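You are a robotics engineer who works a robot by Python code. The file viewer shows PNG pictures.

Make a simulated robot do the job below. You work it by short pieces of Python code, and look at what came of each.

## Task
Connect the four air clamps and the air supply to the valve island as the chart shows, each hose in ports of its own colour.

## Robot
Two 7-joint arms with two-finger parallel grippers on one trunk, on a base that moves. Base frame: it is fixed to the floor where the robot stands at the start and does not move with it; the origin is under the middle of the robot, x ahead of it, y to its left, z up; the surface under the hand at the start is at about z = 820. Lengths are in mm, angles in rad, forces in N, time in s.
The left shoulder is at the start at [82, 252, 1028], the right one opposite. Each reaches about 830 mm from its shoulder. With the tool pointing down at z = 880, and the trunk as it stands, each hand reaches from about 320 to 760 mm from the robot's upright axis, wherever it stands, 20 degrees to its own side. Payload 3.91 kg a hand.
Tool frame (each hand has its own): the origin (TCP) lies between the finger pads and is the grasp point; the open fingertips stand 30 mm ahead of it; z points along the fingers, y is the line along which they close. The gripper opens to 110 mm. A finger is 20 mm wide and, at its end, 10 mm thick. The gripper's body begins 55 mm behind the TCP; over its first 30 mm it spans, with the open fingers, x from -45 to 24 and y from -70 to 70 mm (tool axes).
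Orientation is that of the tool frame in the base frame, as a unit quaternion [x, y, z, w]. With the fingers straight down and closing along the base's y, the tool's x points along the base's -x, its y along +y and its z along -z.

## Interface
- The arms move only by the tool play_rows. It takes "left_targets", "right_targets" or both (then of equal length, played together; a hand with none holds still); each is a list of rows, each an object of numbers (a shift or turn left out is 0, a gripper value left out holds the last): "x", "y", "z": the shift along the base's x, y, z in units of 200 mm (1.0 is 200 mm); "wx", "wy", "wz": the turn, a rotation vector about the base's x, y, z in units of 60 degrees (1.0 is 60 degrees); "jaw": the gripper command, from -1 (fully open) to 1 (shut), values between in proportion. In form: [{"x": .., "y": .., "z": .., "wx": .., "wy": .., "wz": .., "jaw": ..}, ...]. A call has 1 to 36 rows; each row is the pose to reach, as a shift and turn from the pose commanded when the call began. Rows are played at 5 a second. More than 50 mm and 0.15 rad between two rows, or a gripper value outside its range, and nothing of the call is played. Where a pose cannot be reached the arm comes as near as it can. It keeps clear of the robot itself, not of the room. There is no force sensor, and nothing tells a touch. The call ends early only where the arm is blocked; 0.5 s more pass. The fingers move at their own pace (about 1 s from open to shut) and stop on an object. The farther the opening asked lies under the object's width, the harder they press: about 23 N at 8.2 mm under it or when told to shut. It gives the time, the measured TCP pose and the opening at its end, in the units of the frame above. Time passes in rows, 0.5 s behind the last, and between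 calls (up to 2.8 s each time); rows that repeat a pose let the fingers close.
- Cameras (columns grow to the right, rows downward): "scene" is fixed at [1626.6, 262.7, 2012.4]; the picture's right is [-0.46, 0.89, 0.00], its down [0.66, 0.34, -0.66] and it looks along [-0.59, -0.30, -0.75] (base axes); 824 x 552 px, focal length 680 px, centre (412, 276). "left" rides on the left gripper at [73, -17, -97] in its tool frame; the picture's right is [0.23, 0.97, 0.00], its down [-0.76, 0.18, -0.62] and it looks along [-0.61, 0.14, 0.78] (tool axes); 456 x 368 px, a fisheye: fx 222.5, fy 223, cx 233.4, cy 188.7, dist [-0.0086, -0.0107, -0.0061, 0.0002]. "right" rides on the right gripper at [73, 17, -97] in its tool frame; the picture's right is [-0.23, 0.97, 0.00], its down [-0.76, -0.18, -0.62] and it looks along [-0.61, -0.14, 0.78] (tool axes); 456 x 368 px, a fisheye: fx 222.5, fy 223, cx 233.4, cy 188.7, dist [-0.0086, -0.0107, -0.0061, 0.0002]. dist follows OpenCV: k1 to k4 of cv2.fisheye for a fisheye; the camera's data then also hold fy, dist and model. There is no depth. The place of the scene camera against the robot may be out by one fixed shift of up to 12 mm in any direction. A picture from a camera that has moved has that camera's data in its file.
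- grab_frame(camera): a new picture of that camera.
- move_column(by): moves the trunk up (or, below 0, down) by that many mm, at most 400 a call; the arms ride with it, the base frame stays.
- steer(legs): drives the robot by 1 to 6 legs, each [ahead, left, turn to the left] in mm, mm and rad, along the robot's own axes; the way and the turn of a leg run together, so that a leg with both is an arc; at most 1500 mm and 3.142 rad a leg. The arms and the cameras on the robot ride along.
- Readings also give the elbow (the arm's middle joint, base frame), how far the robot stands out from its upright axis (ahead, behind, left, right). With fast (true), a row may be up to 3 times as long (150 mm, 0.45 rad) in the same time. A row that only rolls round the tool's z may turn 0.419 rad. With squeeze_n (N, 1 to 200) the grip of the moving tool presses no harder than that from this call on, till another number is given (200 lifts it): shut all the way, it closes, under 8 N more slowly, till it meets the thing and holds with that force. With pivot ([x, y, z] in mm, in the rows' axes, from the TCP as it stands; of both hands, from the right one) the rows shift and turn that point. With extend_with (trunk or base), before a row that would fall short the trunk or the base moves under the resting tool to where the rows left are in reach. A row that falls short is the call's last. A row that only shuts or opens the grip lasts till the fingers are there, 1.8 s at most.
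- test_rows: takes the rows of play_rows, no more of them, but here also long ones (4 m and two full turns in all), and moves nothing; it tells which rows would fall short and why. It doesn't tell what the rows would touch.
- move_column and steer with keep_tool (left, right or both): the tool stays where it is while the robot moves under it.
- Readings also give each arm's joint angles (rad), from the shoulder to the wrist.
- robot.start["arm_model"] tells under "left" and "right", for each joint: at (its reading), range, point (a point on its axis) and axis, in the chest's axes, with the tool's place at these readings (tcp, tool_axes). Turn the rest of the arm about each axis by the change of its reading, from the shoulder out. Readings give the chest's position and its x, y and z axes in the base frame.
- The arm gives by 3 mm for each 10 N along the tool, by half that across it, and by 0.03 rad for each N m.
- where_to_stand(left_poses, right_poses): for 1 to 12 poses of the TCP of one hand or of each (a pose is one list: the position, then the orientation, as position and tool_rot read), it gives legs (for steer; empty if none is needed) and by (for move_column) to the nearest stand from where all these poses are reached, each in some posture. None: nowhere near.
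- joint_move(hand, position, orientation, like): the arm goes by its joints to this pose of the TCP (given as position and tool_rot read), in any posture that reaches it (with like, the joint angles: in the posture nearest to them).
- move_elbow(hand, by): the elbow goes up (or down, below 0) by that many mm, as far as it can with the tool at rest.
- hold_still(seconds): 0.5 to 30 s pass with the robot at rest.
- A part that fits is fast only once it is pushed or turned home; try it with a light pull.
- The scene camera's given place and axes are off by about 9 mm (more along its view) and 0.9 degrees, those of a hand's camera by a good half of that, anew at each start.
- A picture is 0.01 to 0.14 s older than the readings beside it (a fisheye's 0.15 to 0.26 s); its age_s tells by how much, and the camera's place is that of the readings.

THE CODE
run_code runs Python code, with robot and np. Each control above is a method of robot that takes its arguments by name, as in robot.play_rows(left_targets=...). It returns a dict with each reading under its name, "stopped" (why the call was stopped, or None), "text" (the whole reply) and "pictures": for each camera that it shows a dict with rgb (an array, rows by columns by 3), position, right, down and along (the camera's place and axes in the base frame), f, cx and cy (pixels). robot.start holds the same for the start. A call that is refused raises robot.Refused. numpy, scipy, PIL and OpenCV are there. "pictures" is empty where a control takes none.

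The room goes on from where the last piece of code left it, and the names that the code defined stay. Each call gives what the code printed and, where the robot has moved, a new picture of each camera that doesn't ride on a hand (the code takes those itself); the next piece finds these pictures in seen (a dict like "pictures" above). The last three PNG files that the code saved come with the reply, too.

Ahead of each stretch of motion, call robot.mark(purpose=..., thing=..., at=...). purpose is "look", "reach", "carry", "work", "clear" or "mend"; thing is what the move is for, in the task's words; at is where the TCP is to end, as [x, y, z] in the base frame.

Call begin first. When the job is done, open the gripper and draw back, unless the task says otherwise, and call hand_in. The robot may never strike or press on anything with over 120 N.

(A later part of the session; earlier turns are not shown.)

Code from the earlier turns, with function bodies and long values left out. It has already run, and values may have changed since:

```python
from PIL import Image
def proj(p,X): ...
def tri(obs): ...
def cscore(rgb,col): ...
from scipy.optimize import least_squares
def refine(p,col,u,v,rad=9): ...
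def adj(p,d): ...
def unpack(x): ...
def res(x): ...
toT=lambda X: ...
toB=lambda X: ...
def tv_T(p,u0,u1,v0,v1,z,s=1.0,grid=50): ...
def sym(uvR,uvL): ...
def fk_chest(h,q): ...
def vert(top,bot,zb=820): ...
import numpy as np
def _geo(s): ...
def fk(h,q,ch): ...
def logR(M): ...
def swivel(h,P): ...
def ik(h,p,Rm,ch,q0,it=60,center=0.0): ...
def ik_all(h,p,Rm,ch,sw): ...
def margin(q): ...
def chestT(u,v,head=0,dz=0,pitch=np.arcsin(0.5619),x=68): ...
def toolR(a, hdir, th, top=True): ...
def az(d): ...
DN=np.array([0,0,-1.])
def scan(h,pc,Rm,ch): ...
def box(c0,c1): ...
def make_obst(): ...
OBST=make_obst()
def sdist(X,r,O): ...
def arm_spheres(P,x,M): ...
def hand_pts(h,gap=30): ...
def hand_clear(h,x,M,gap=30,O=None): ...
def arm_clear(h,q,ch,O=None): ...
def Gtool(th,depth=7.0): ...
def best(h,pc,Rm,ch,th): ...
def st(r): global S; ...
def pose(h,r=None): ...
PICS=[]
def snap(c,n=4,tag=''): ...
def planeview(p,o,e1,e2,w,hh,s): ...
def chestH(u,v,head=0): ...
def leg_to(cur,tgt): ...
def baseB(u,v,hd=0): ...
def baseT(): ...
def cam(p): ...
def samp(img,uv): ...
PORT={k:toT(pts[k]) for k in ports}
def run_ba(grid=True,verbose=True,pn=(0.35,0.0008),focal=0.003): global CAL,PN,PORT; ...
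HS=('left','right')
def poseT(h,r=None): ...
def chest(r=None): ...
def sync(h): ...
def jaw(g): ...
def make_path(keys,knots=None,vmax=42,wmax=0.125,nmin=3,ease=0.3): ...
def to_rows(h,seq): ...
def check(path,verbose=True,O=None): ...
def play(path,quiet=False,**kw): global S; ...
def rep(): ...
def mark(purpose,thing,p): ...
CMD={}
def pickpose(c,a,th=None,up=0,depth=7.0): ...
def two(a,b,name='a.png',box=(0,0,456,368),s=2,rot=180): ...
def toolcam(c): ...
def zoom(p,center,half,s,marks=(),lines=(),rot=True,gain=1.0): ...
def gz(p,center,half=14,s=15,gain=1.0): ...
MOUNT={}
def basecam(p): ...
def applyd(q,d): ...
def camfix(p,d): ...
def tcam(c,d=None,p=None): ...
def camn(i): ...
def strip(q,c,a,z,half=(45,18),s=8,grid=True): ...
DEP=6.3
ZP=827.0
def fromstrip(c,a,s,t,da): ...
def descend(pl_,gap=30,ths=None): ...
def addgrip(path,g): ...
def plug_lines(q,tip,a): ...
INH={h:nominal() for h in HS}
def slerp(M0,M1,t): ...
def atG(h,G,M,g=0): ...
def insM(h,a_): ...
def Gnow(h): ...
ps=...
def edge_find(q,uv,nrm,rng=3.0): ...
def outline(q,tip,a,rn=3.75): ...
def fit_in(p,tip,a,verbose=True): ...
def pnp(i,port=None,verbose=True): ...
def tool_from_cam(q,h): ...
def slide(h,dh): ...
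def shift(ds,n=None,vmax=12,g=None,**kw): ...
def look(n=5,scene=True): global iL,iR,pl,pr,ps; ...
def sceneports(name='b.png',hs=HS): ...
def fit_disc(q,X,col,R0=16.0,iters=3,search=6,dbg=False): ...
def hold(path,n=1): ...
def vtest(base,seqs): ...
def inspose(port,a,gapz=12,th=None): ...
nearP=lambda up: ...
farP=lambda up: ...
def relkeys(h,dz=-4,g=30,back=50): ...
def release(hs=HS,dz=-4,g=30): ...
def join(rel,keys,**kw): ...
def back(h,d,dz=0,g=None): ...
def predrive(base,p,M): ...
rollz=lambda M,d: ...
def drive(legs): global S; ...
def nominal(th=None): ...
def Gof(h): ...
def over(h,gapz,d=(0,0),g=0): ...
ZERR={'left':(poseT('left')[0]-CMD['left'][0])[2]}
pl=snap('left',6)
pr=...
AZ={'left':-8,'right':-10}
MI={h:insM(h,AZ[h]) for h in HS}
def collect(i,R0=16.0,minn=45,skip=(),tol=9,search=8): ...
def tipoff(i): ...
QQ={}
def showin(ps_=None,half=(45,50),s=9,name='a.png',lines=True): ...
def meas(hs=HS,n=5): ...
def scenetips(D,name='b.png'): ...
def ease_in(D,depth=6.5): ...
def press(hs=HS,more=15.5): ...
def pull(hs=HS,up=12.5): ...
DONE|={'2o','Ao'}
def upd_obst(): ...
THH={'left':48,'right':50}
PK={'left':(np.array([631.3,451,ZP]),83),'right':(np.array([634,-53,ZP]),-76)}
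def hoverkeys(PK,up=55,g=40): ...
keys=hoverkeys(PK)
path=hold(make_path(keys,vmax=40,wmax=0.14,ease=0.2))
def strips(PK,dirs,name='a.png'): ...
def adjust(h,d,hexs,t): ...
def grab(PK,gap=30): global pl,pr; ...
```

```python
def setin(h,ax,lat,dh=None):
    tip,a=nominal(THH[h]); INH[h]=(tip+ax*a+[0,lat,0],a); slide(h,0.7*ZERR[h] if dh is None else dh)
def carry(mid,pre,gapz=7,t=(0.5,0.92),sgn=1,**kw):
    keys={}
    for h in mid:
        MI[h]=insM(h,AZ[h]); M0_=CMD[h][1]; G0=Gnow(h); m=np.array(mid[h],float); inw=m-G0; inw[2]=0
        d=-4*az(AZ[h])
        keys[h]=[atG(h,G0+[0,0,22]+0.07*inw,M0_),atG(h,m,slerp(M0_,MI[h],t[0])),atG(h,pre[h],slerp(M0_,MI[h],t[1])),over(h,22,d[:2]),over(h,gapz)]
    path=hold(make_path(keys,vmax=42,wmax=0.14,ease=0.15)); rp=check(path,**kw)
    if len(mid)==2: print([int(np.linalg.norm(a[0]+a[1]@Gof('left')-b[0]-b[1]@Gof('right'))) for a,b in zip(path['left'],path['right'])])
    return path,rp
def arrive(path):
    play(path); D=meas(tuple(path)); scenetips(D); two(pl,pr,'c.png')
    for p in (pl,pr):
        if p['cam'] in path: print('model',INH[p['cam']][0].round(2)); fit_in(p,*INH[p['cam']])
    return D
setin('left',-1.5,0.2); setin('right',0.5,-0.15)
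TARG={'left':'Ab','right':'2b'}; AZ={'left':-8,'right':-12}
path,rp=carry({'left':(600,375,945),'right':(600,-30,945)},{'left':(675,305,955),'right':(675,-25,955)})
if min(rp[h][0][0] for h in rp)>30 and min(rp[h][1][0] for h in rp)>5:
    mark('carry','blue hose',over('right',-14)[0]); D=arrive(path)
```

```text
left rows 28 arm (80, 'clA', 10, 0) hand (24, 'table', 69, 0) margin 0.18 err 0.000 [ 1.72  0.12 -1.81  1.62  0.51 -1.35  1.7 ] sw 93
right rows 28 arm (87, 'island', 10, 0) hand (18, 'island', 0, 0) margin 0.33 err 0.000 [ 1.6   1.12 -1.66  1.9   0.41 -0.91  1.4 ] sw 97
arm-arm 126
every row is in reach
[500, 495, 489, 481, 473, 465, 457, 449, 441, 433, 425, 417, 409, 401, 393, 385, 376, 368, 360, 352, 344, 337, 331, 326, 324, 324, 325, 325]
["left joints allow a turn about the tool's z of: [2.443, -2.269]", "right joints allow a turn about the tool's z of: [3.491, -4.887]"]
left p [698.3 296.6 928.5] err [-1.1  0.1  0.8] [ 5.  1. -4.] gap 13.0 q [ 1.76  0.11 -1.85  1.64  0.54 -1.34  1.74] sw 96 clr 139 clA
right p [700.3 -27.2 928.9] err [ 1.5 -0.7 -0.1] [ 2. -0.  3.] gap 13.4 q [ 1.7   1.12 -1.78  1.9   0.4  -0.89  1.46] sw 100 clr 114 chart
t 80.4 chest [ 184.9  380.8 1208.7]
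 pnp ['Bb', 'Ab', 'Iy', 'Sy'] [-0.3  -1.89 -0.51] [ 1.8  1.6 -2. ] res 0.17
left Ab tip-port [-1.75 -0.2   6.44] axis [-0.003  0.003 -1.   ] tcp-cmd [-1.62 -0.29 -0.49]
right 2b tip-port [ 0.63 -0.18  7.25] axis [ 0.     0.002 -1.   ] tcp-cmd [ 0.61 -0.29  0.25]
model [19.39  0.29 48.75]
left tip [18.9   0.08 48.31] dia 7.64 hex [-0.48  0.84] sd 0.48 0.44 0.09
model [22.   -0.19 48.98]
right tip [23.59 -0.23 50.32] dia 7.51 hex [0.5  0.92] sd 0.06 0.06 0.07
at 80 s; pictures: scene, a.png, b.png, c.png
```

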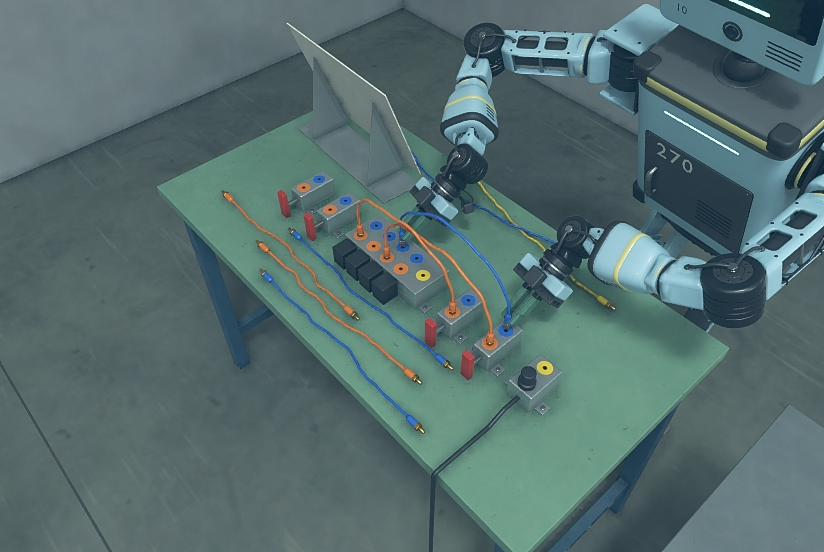

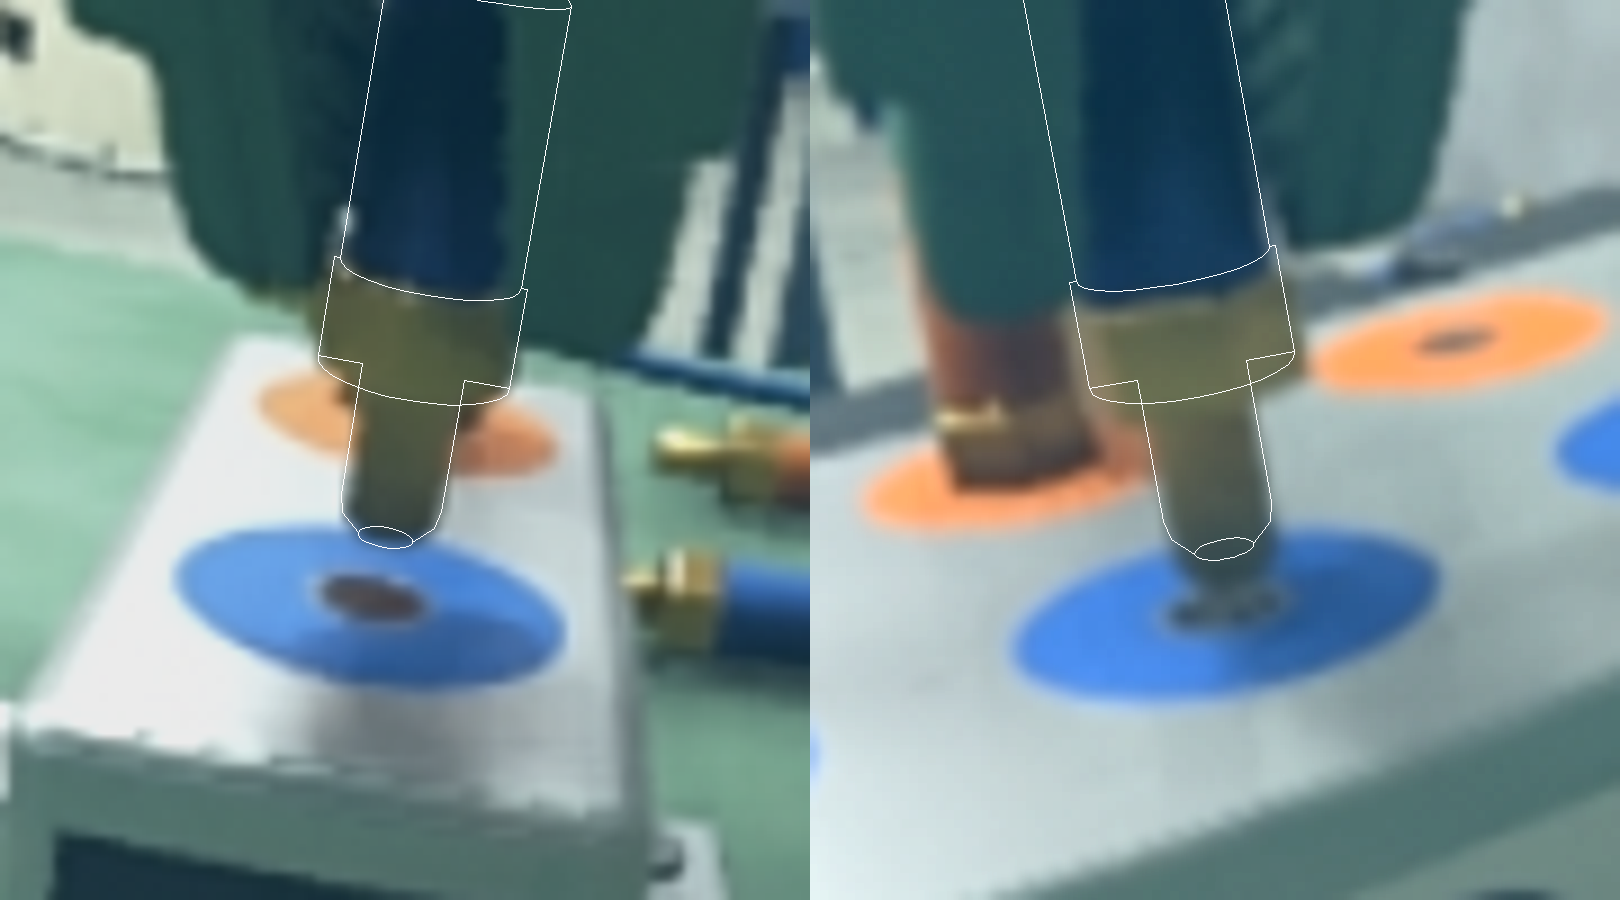

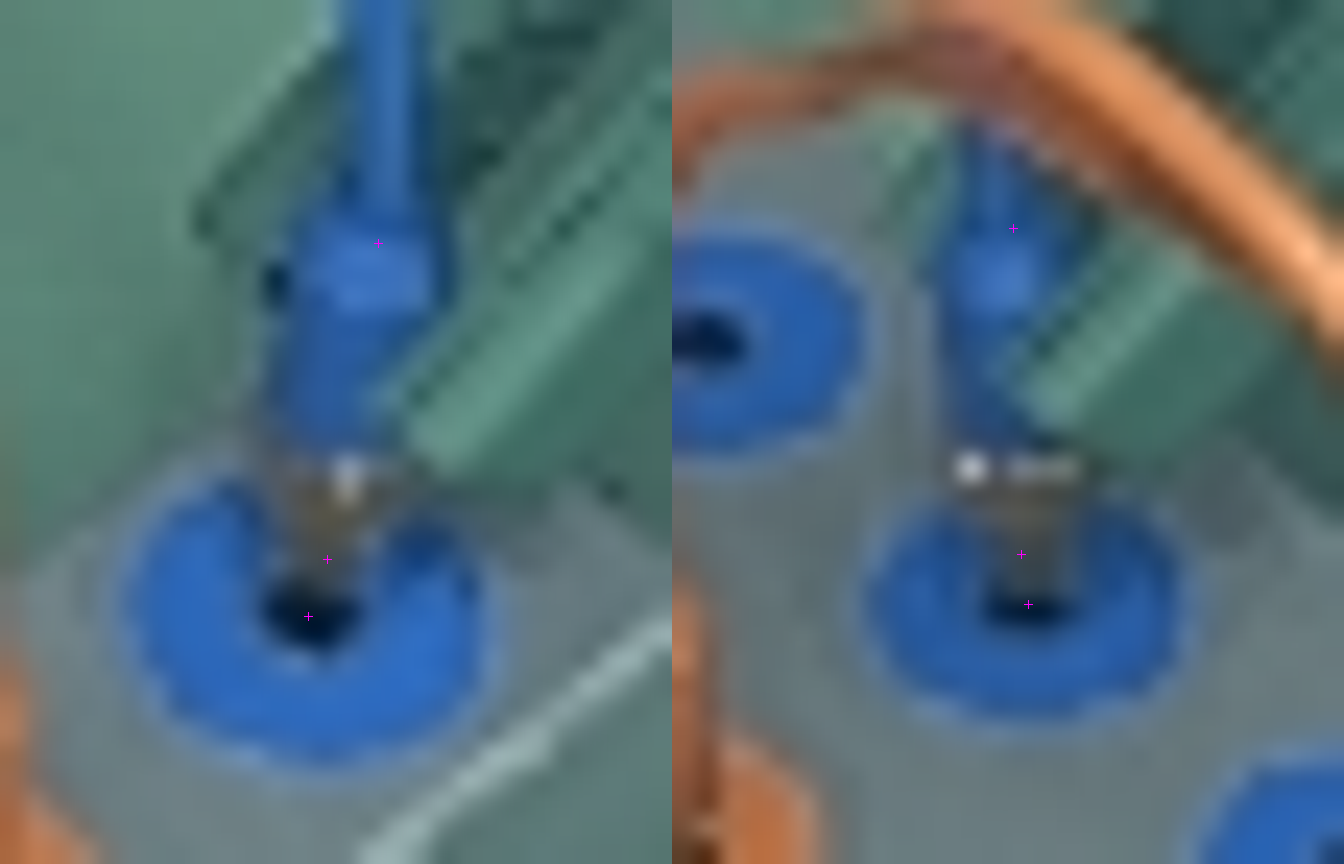

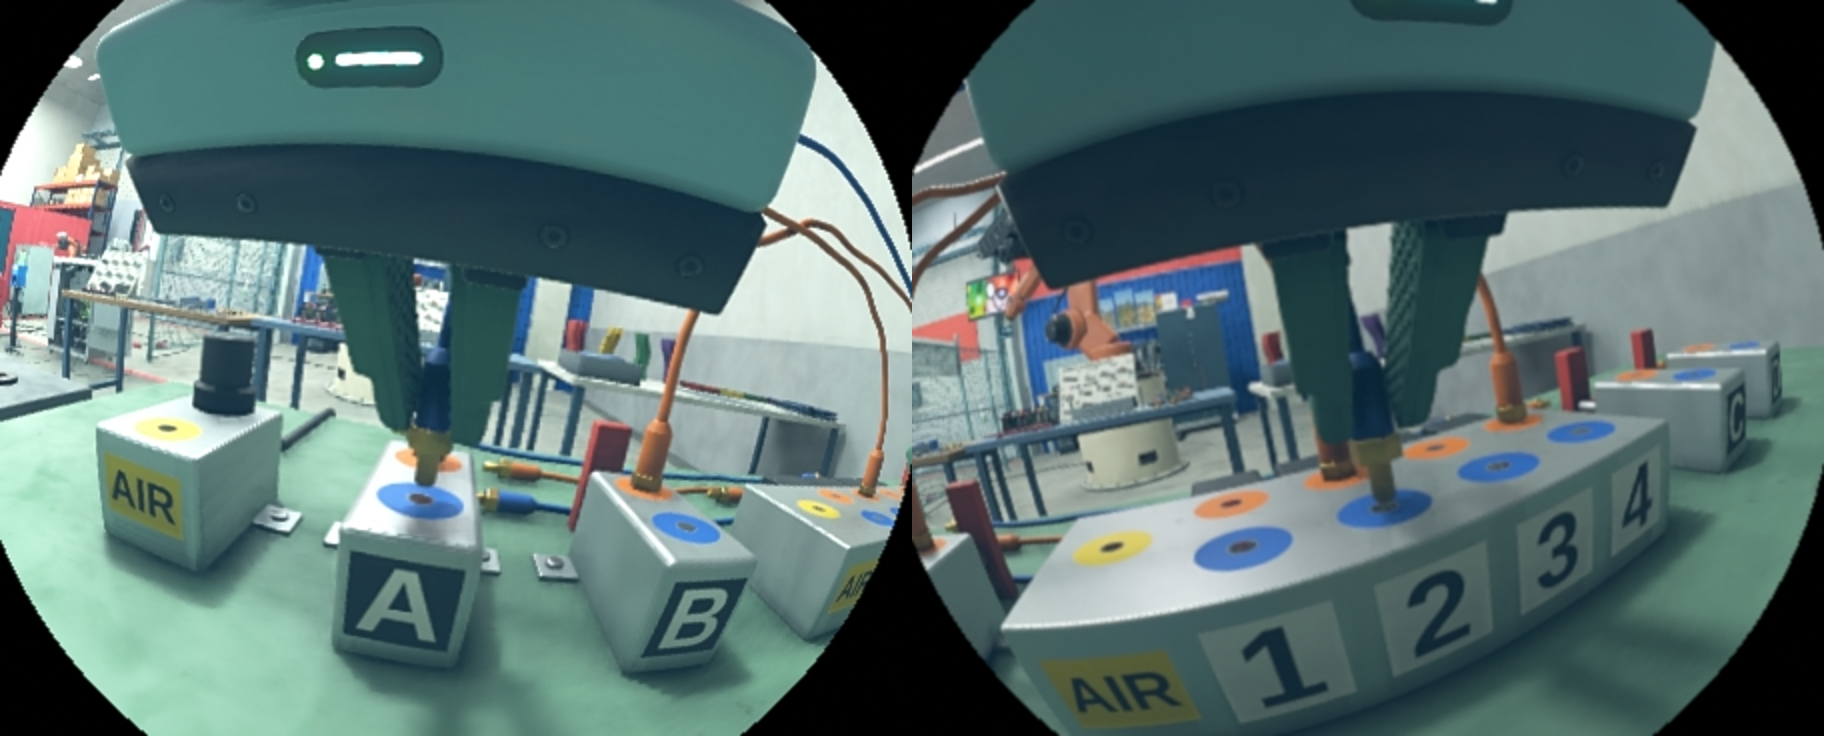

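```python
q=cam(pr)
for k in ('1b','2b','3b','4b','1o','3o','Iy'):
    f=fit_disc(q,PORT[k],k[1],16,iters=4,search=8)
    print(k,None if f is None else ((f['X']-PORT[k]).round(1),round(f['r'],1),f['n']))
print(camfix(pr,np.zeros(6))['position'], toT(pr['position']), poseT('right')[0]+poseT('right')[1]@MOUNT['right'][0], CMD['right'][0]+CMD['right'][1]@MOUNT['right'][0])
```

```text
1b (array([6.7, 0.7, 0. ]), np.float64(16.7), 72)
2b (array([ 6.8, -1.6,  0. ]), np.float64(17.0), 63)
3b (array([ 7. , -4.2,  0. ]), np.float64(16.9), 72)
4b (array([ 7.3, -6.8,  0. ]), np.float64(17.2), 71)
1o (array([9.1, 0.7, 0. ]), np.float64(16.7), 72)
3o (array([ 9.4, -4.2,  0. ]), np.float64(16.9), 58)
Iy (array([7.7, 3.3, 0. ]), np.float64(16.9), 72)
[584.34197368  14.98534372 935.67729365] [583.54458524  15.66419597 936.        ] [585.13936213  14.30649147 935.3545873 ] [583.78352449  15.4142121  935.40844707]
at 80 s; pictures: none, as the robot has not moved
```

```python
def discs(q,skip,tol,rt,search,minn=36):
    o={}
    for k,X in PORT.items():
        if k in skip: continue
        d=X-q['position']; D_=np.linalg.norm(d); d/=D_
        if d@q['along']<0.5 or -d[2]<0.17: continue
        f=fit_disc(q,X,k[1],16.0,iters=4,search=search)
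        if f and f['n']>=minn and abs(f['r']-15.7)<rt and np.linalg.norm(f['X']-X)<tol: o[k]=(f['uv'],0.15 if f['n']>66 else 0.3 if f['n']>54 else 0.5)
    return o
def pnp2(q0,ob,port=None):
    kk=list(ob); uv=np.array([ob[k][0] for k in kk]); w=np.array([ob[k][1]*(0.5 if k==port else 1) for k in kk]); X=np.array([PORT[k] for k in kk])
    f=least_squares(lambda d:np.r_[((np.atleast_2d(proj(applyd(q0,d),X))-uv)/w[:,None]).ravel(),d/[1.3,1.3,1.3,.004,.004,.004]],np.zeros(6),x_scale=[1,1,1,.003,.003,.003],loss='soft_l1',f_scale=2)
    q=applyd(q0,f.x); return q,f.x,np.sqrt(np.mean((proj(q,X)-uv)**2))
def locate(i,port=None,verbose=True):
    q0=cam(PICS[i]); ob=discs(q0,DONE,16,2.5,9)
    if not ob: print(' no discs'); return q0
    q,d,e=pnp2(q0,ob,port); ob2=discs(q,DONE,3,0.8,5)
    if ob2: ob=ob2; q,d,e=pnp2(q0,ob,port)
    if verbose: print(' pnp',list(ob),d[:3].round(2),(1000*d[3:]).round(1),'res %.2f'%e)
    return q
def tipoff(i):
    h=PICS[i]['cam']; q=locate(i,TARG[h]); x,M=tool_from_cam(q,h); tip=x+M@INH[h][0]; d=tip-PORT[TARG[h]]
    print(h,TARG[h],'tip-port',d.round(2),'axis',(M@INH[h][1]).round(3),'tcp-cmd',(x-CMD[h][0]).round(2)); QQ[h]=q; return d
def meas(hs=HS,n=5):
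    look(n); D={h:tipoff(i) for h,i in (('left',iL),('right',iR)) if h in hs}
    showin(); return D
INH['right']=(np.array([23.59,-0.25,50.32]),INH['right'][1]); INH['left']=(np.array([19.1,0.25,48.5]),INH['left'][1])
D={'left':tipoff(iL),'right':tipoff(iR)}; scenetips(D); showin()
```

```text
pnp ['Bb', 'Ab', 'Sy'] [-0.3  -1.76 -0.48] [ 2.6  1.6 -1.9] res 0.03
left Ab tip-port [-1.75 -0.23  6.82] axis [-0.004  0.003 -1.   ] tcp-cmd [-1.58 -0.28 -0.47]
 pnp ['4b', '3b', '2b', '1b', '3o', '1o', 'Iy'] [-1.04 -2.44  0.32] [ 1.3 -1.5  0.4] res 0.07
right 2b tip-port [ 0.51 -0.99  2.35] axis [-0.001  0.003 -1.   ] tcp-cmd [ 0.56 -1.06 -2.54]
at 80 s; pictures: b.png, a.png
```

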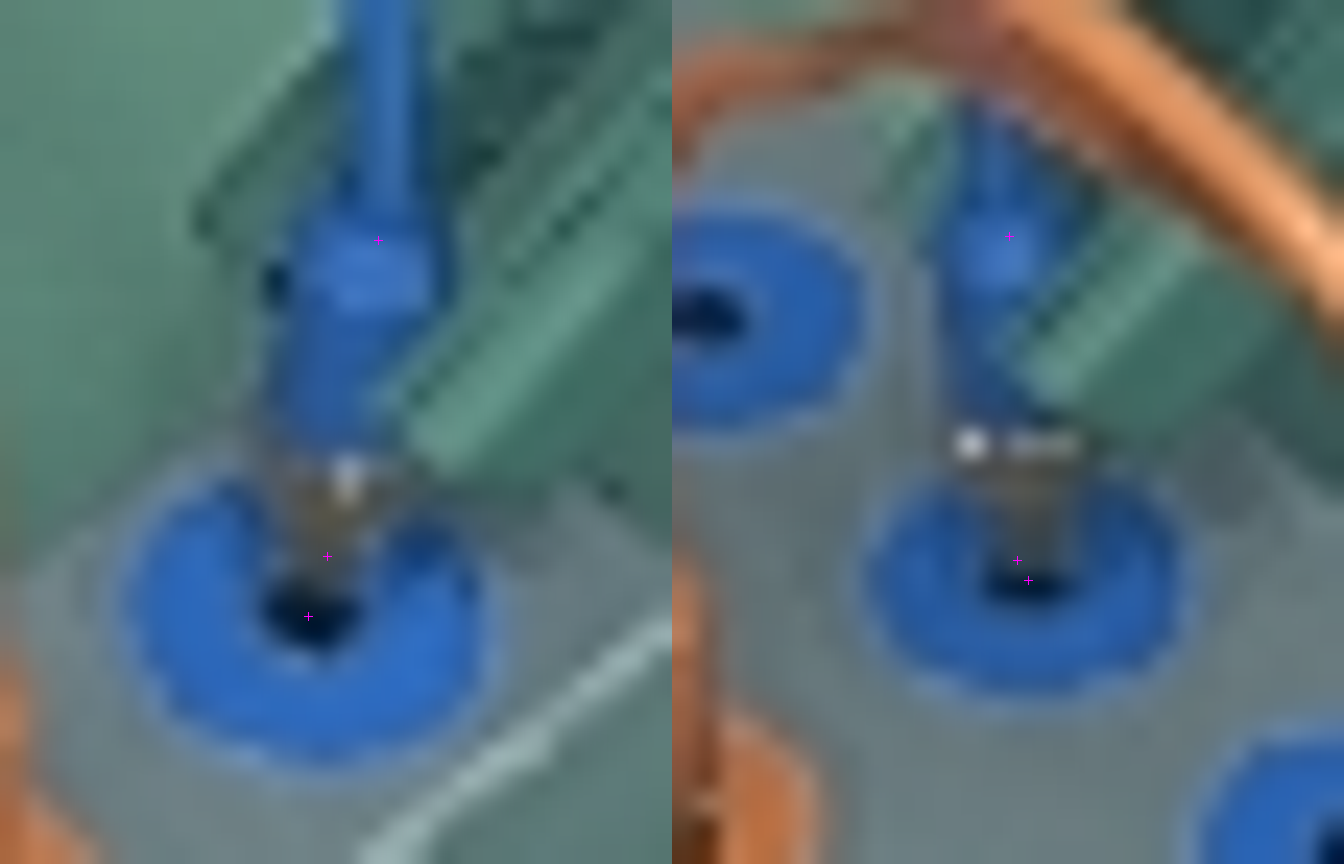

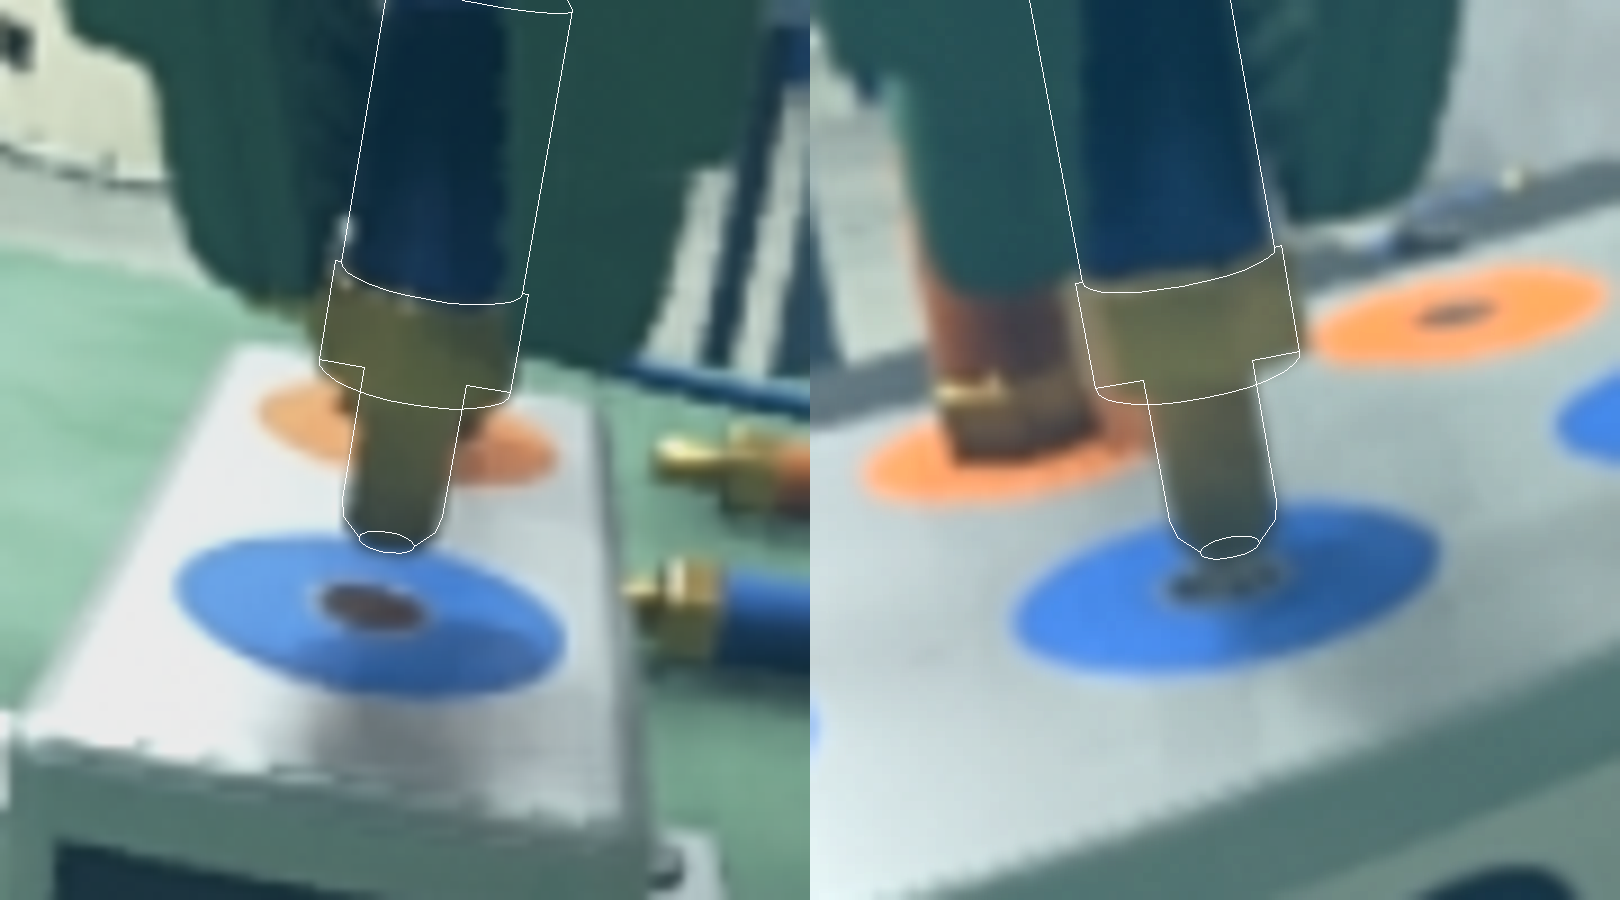

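```python
def pitch(h,deg):
    """tip end turned toward the hand by deg"""
    tip,a=INH[h]; hh=np.cross(a,[0,1.,0]); hh/=np.linalg.norm(hh); t=np.radians(deg); INH[h]=(tip,np.cos(t)*a-np.sin(t)*hh)
def ease_in(D,depth=6.5):
    keys={}
    for h,d in D.items():
        p,M=CMD[h]; T=p+M@INH[h][0]; M2=insM(h,AZ[h]); up=min(4,max(d[2]-0.5,1.5))
        keys[h]=[(T-d+[0,0,z]-M2@INH[h][0],M2,0) for z in (up,-depth)]
    path=make_path(keys,knots=[0,0.45,1],vmax=4,nmin=5,ease=0.2); play(hold(path),quiet=True); return meas(tuple(D))
def home(D):
    hs=tuple(D)
    if not all(d[2]<-2.8 for d in D.values()): print('NOT ENTERED'); return D
    D=press(hs); rep(); showin(name='b.png')
    if all(d[2]<-13.0 for d in D.values()): D=pull(hs,{h:poseT(h)[0][2]-CMD[h][0][2]+4.5 for h in hs})
    else: print('NOT SEATED')
    return D
slide('right',-1.0); pitch('right',2.5)
D={'left':tipoff(iL),'right':tipoff(iR)}
mark('work','blue hose',over('right',-14)[0])
D=ease_in(D); showin(name='c.png'); D=home(D)
```

```text
pnp ['Bb', 'Ab', 'Sy'] [-0.3  -1.76 -0.48] [ 2.6  1.6 -1.9] res 0.03
left Ab tip-port [-1.75 -0.23  6.82] axis [-0.004  0.003 -1.   ] tcp-cmd [-1.58 -0.28 -0.47]
 pnp ['4b', '3b', '2b', '1b', '3o', '1o', 'Iy'] [-1.04 -2.44  0.32] [ 1.3 -1.5  0.4] res 0.07
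right 2b tip-port [-0.44 -0.64  2.73] axis [-0.044  0.012 -0.999] tcp-cmd [ 0.56 -1.06 -2.54]
["left joints allow a turn about the tool's z of: [2.443, -2.269]", "right joints allow a turn about the tool's z of: [3.491, -5.061]"]
 pnp ['Bb', 'Ab', 'Sy'] [-0.8  -0.35 -0.73] [ 0.6  2.7 -1.4] res 0.05
left Ab tip-port [-0.79  0.29 -5.48] axis [-0.004  0.005 -1.   ] tcp-cmd [-2.37 -0.09  0.56]
 pnp ['3b', '2b', '1b', '3o', '1o', 'Iy'] [-0.05  0.05 -0.45] [0.4 0.6 0.6] res 0.14
right 2b tip-port [ 0.36 -0.08 -2.78] axis [ 0.005  0.001 -1.   ] tcp-cmd [ 0.63 -1.1   1.04]
NOT ENTERED
at 82 s; pictures: scene, a.png, c.png
```

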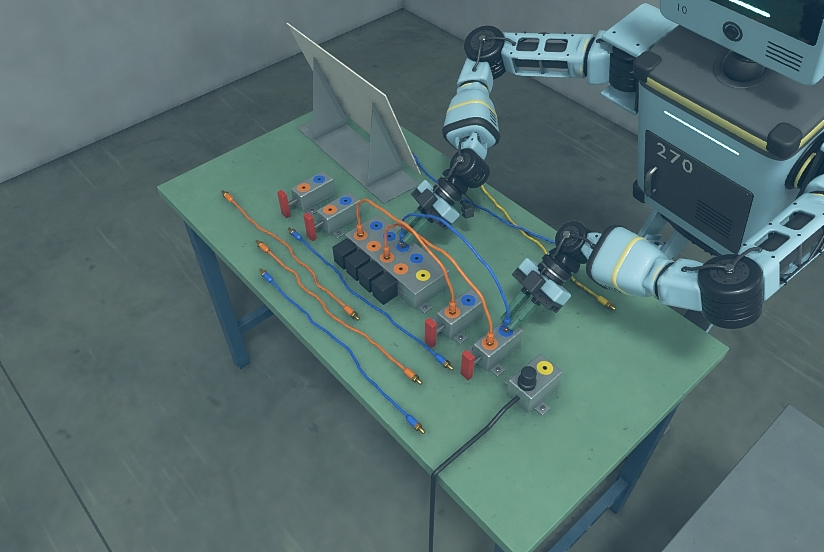

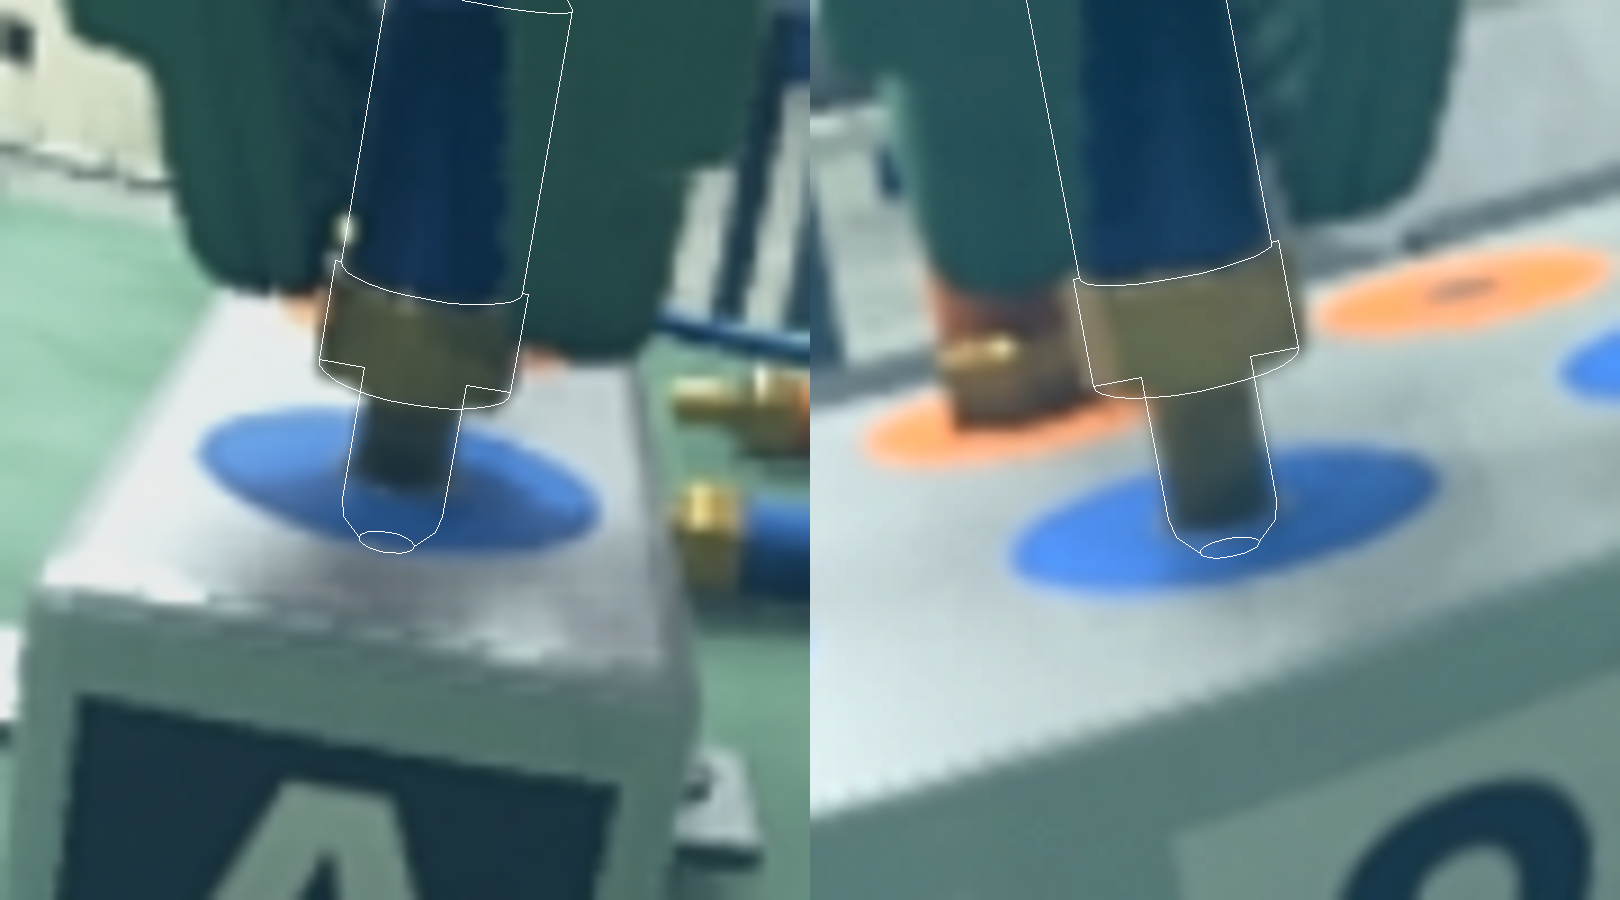

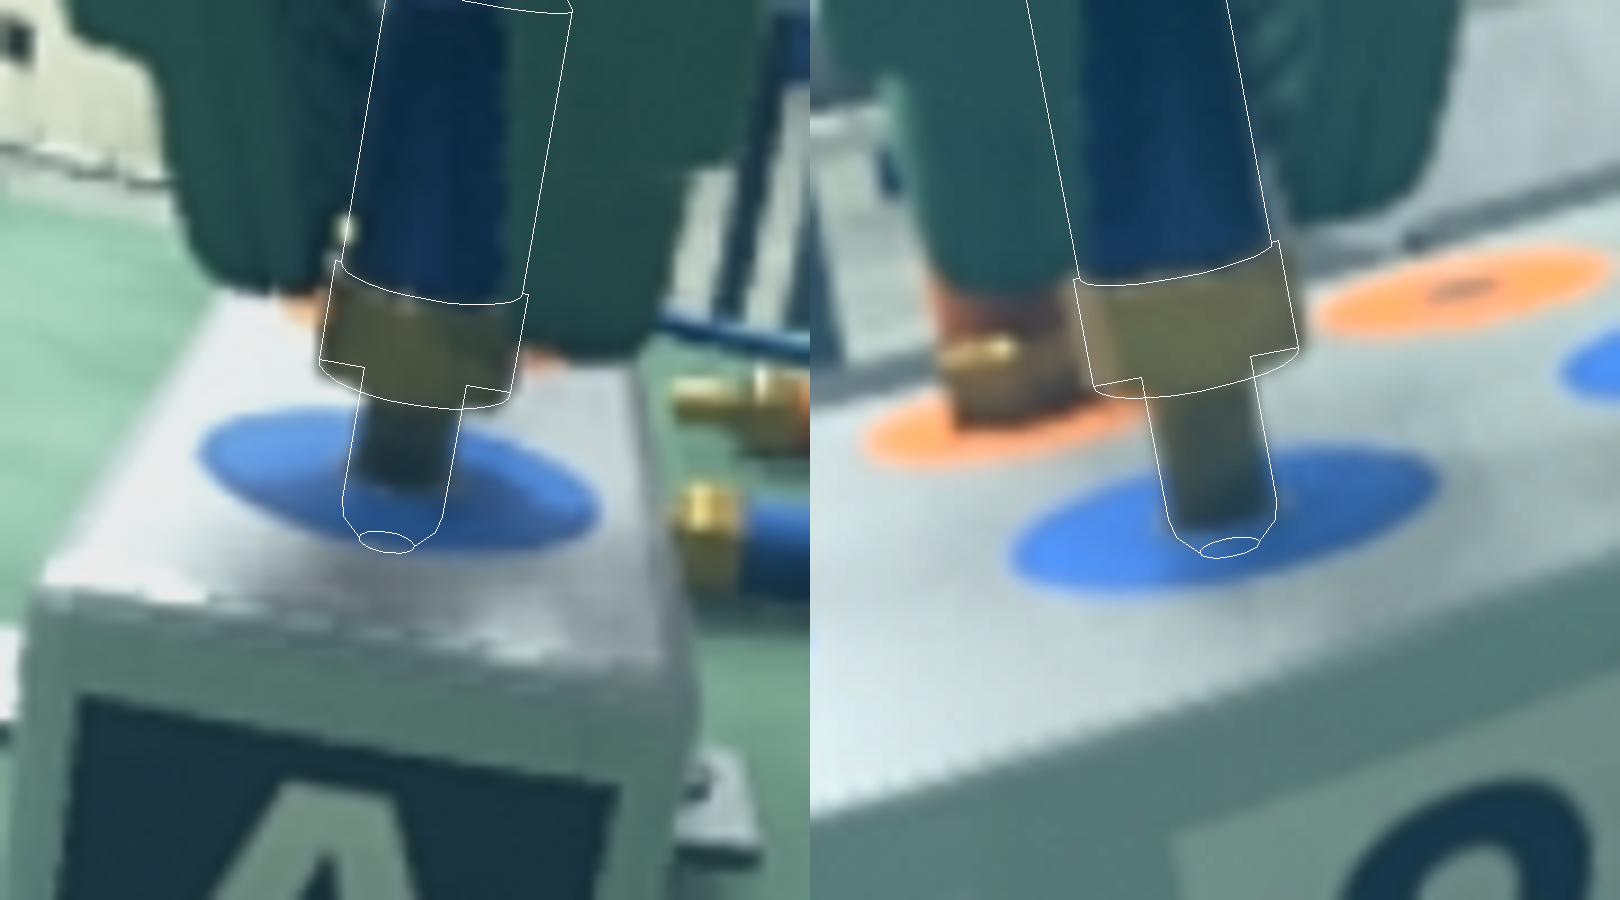

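```python
def home(D,extra=6.8):
    hs=tuple(D)
    if not all(d[2]<-2.3 for d in D.values()): print('NOT ENTERED'); return D
    path=shift({h:[0,0,-(14+D[h][2]+extra)] for h in hs},n=4,vmax=5.5,ease=0.2); play(hold(path),quiet=True); D=meas(hs); rep(); showin(name='b.png')
    if all(d[2]<-13.0 for d in D.values()): D=pull(hs,{h:poseT(h)[0][2]-CMD[h][0][2]+4.5 for h in hs})
    else: print('NOT SEATED')
    return D
D=home(D)
```

```text
["left joints allow a turn about the tool's z of: [2.269, -2.269]", "right joints allow a turn about the tool's z of: [3.491, -5.061]"]
 pnp ['Bb', 'Ab', 'Sy'] [ 0.13 -1.8  -0.7 ] [2.7 0.6 1.2] res 0.11
left Ab tip-port [ -0.82   0.23 -13.7 ] axis [ 0.009 -0.001 -1.   ] tcp-cmd [-2.98  0.07  7.36]
 pnp ['3b', '2b', '1b'] [-0.11 -1.19 -0.67] [ 1.1  0.8 -2. ] res 0.09
right 2b tip-port [ -0.07   0.02 -14.  ] axis [ 0.021 -0.008 -1.   ] tcp-cmd [-0.58 -0.51  7.39]
left p [699.1 297.  907.8] err [-2.1  0.2  8.8] [ -3. -11.   1.] gap 13.0 q [ 1.72  0.09 -1.88  1.59  0.49 -1.31  1.76] sw 97 clr 123 clA
right p [697.2 -26.3 909. ] err [ 0.1 -1.   8.3] [ -7. -22.  -1.] gap 13.4 q [ 1.6   1.11 -1.76  1.88  0.22 -0.87  1.57] sw 101 clr 115 chart
t 83.2 chest [ 181.3  381.2 1209.4]
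["left joints allow a turn about the tool's z of: [2.443, -2.269]", "right joints allow a turn about the tool's z of: [3.491, -5.061]"]
 pnp ['Bb', 'Ab', 'Sy'] [ 0.   -1.27 -1.38] [ 2.   2.  -1.2] res 0.04
left Ab tip-port [ -1.03   0.33 -13.64] axis [-0.017  0.005 -1.   ] tcp-cmd [-2.01 -0.18 -5.26]
 pnp ['3b', '2b', '1b', '1o', 'Iy'] [ 0.04 -1.84  0.47] [-0.9 -0.4 -1.9] res 0.20
right 2b tip-port [  0.06   0.01 -14.29] axis [-0.006 -0.001 -1.   ] tcp-cmd [ 0.89 -0.9  -4.98]
left p [701.1 295.9 908.2] err [-0.1 -0.9 -4.1] [ 7. 14.  2.] gap 13.0 q [ 1.73  0.1  -1.87  1.6   0.52 -1.32  1.74] sw 96 clr 123 clA
right p [697.6 -26.7 909.8] err [ 0.4 -1.4 -3.7] [1. 4. 2.] gap 13.4 q [ 1.62  1.11 -1.75  1.89  0.28 -0.88  1.53] sw 101 clr 112 chart
t 84.1 chest [ 186.   378.9 1207.9]
at 84 s; pictures: scene, b.png, a.png
```

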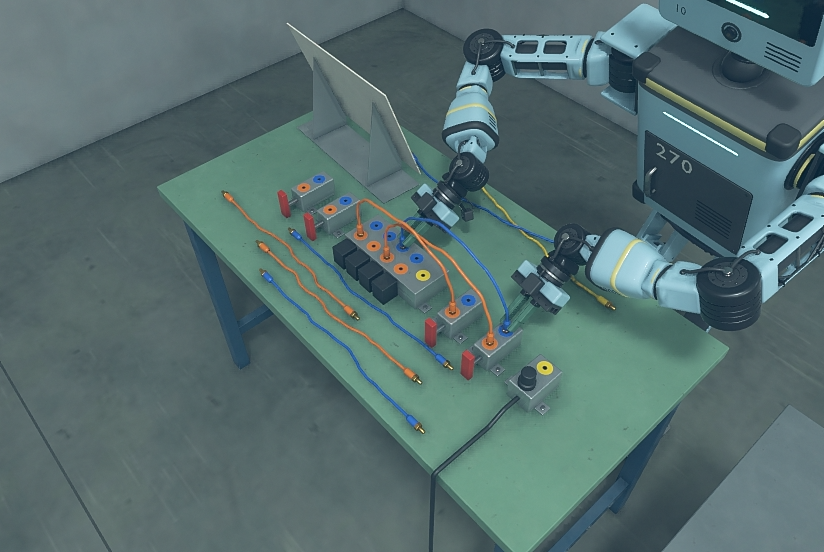

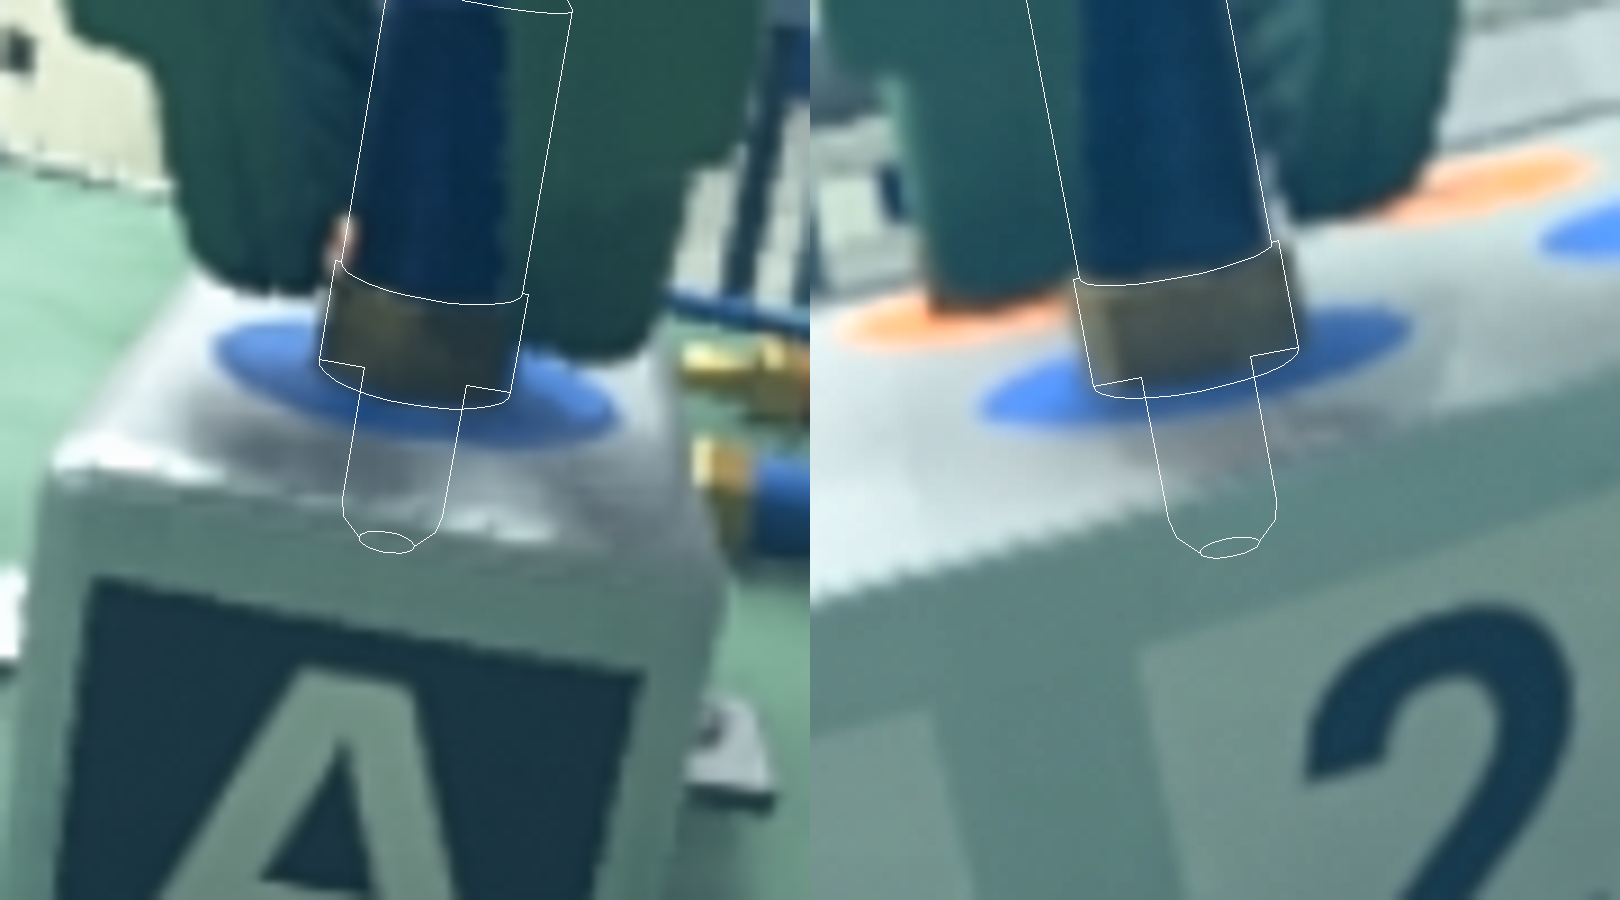

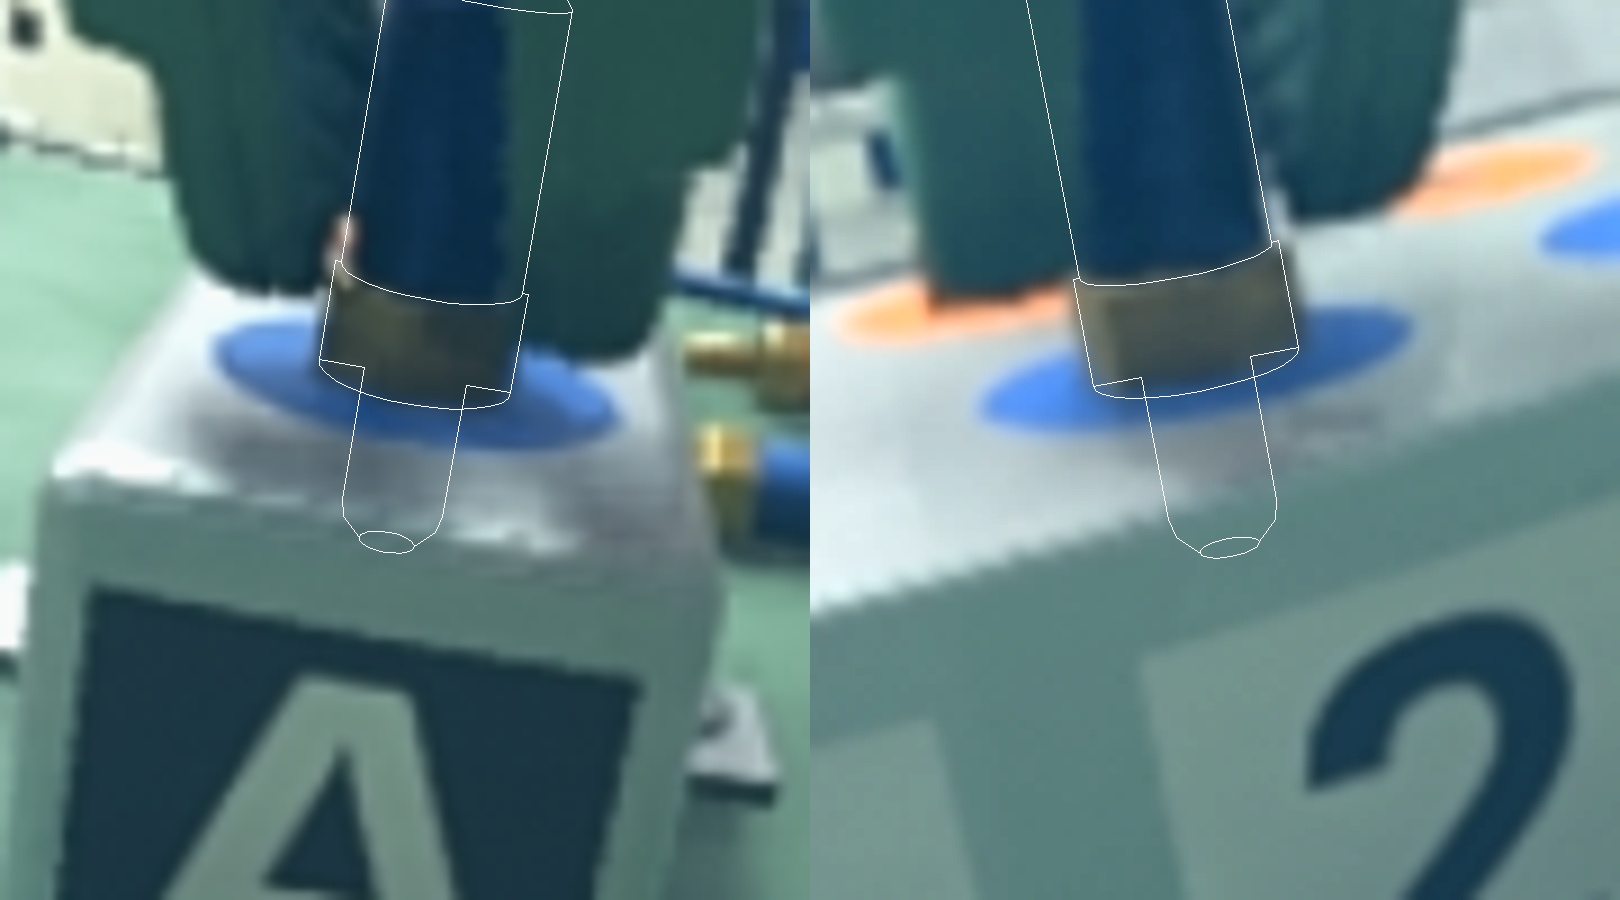

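```python
DONE|={'2b','Ab'}; upd_obst()
# refine the chart's left edge with the calibrated cameras
X,e=tri([(cam(PICS[0]),420.2,174),(camn(2),154.5,112.5),(camn(1),54.5,78.8)]); print('BL',X.round(),e)
colL=[strip(camn(i),(404,192),103,ZP) for i in (1,8,0)]
colR=[strip(camn(i),(444,-304),-104,ZP) for i in (11,2,7)]
Image.fromarray(np.hstack([np.vstack(colL),np.vstack(colR)])).save('a.png')
Oc={k:v for k,v in OBST.items() if k!='table'}
for th in (46,52):
    print(th,[(a_,round(hand_clear('right',*pickpose((444,-303,ZP),a_,th,depth=DEP),30,Oc)[0])) for a_ in (-104,-94,-84,-74,-64)])
th=48
tasks=(('b1L','left',(404,192,827),103,1),('b1L90','left',(404,192,827),92,1),('b1R','right',(444,-303,827),-76,1),('b1Rd','right',(465,-165,827),-88,1),('4b','right',(721,-127.5,895),-25,0),('Bb','left',(722,183,895),-8,0),('yL','left',(470,360,829),90,1),('yR','right',(379,-132,829),-106,1),('S','left',(733,409,895),0,0),('I','right',(746,64,895),-5,0))
for u0,v0,hd in ((20,130,0),(20,170,0),(50,150,0),(50,190,0),(20,170,-0.08),(40,190,-0.1),(0,150,-0.05)):
    ch=chestH(u0,v0,hd)
    print(u0,v0,hd,' '.join(f"{nm}:{(lambda b:'%d-%d'%b[:2] if b else 'X')(best(h,pc,toolR(az(a),DN,th,False) if k else toolR(DN,az(a),th,False),ch,th))}" for nm,h,pc,a,k in tasks))
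```

```text
BL [ 499. -215.  852.] [array([-0. , -0.1]), array([0.1, 0.6]), array([ 0.2, -0.5])]
46 [(-104, -9), (-94, -9), (-84, -1), (-74, 14), (-64, 25)]
52 [(-104, -11), (-94, -7), (-84, 1), (-74, 13), (-64, 23)]
20 130 0 b1L:100-130 b1L90:100-130 b1R:80-120 b1Rd:100-130 4b:30-130 Bb:30-130 yL:100-130 yR:100-130 S:30-130 I:30-130
20 170 0 b1L:100-120 b1L90:100-120 b1R:80-120 b1Rd:100-130 4b:30-130 Bb:30-140 yL:100-130 yR:100-120 S:30-130 I:30-130
50 150 0 b1L:100-120 b1L90:100-120 b1R:80-120 b1Rd:100-130 4b:30-130 Bb:30-130 yL:100-130 yR:100-120 S:30-130 I:30-130
50 190 0 b1L:100-110 b1L90:100-110 b1R:90-120 b1Rd:100-120 4b:30-130 Bb:30-140 yL:100-130 yR:100-120 S:30-130 I:30-130
20 170 -0.08 b1L:100-130 b1L90:100-130 b1R:70-120 b1Rd:100-130 4b:30-130 Bb:30-130 yL:100-130 yR:100-130 S:30-130 I:30-130
40 190 -0.1 b1L:100-130 b1L90:100-120 b1R:80-120 b1Rd:100-130 4b:30-130 Bb:30-130 yL:100-130 yR:100-130 S:30-130 I:30-130
0 150 -0.05 b1L:100-130 b1L90:100-130 b1R:70-120 b1Rd:100-130 4b:30-130 Bb:30-130 yL:100-130 yR:100-130 S:30-130 I:30-130
at 84 s; pictures: a.png
```

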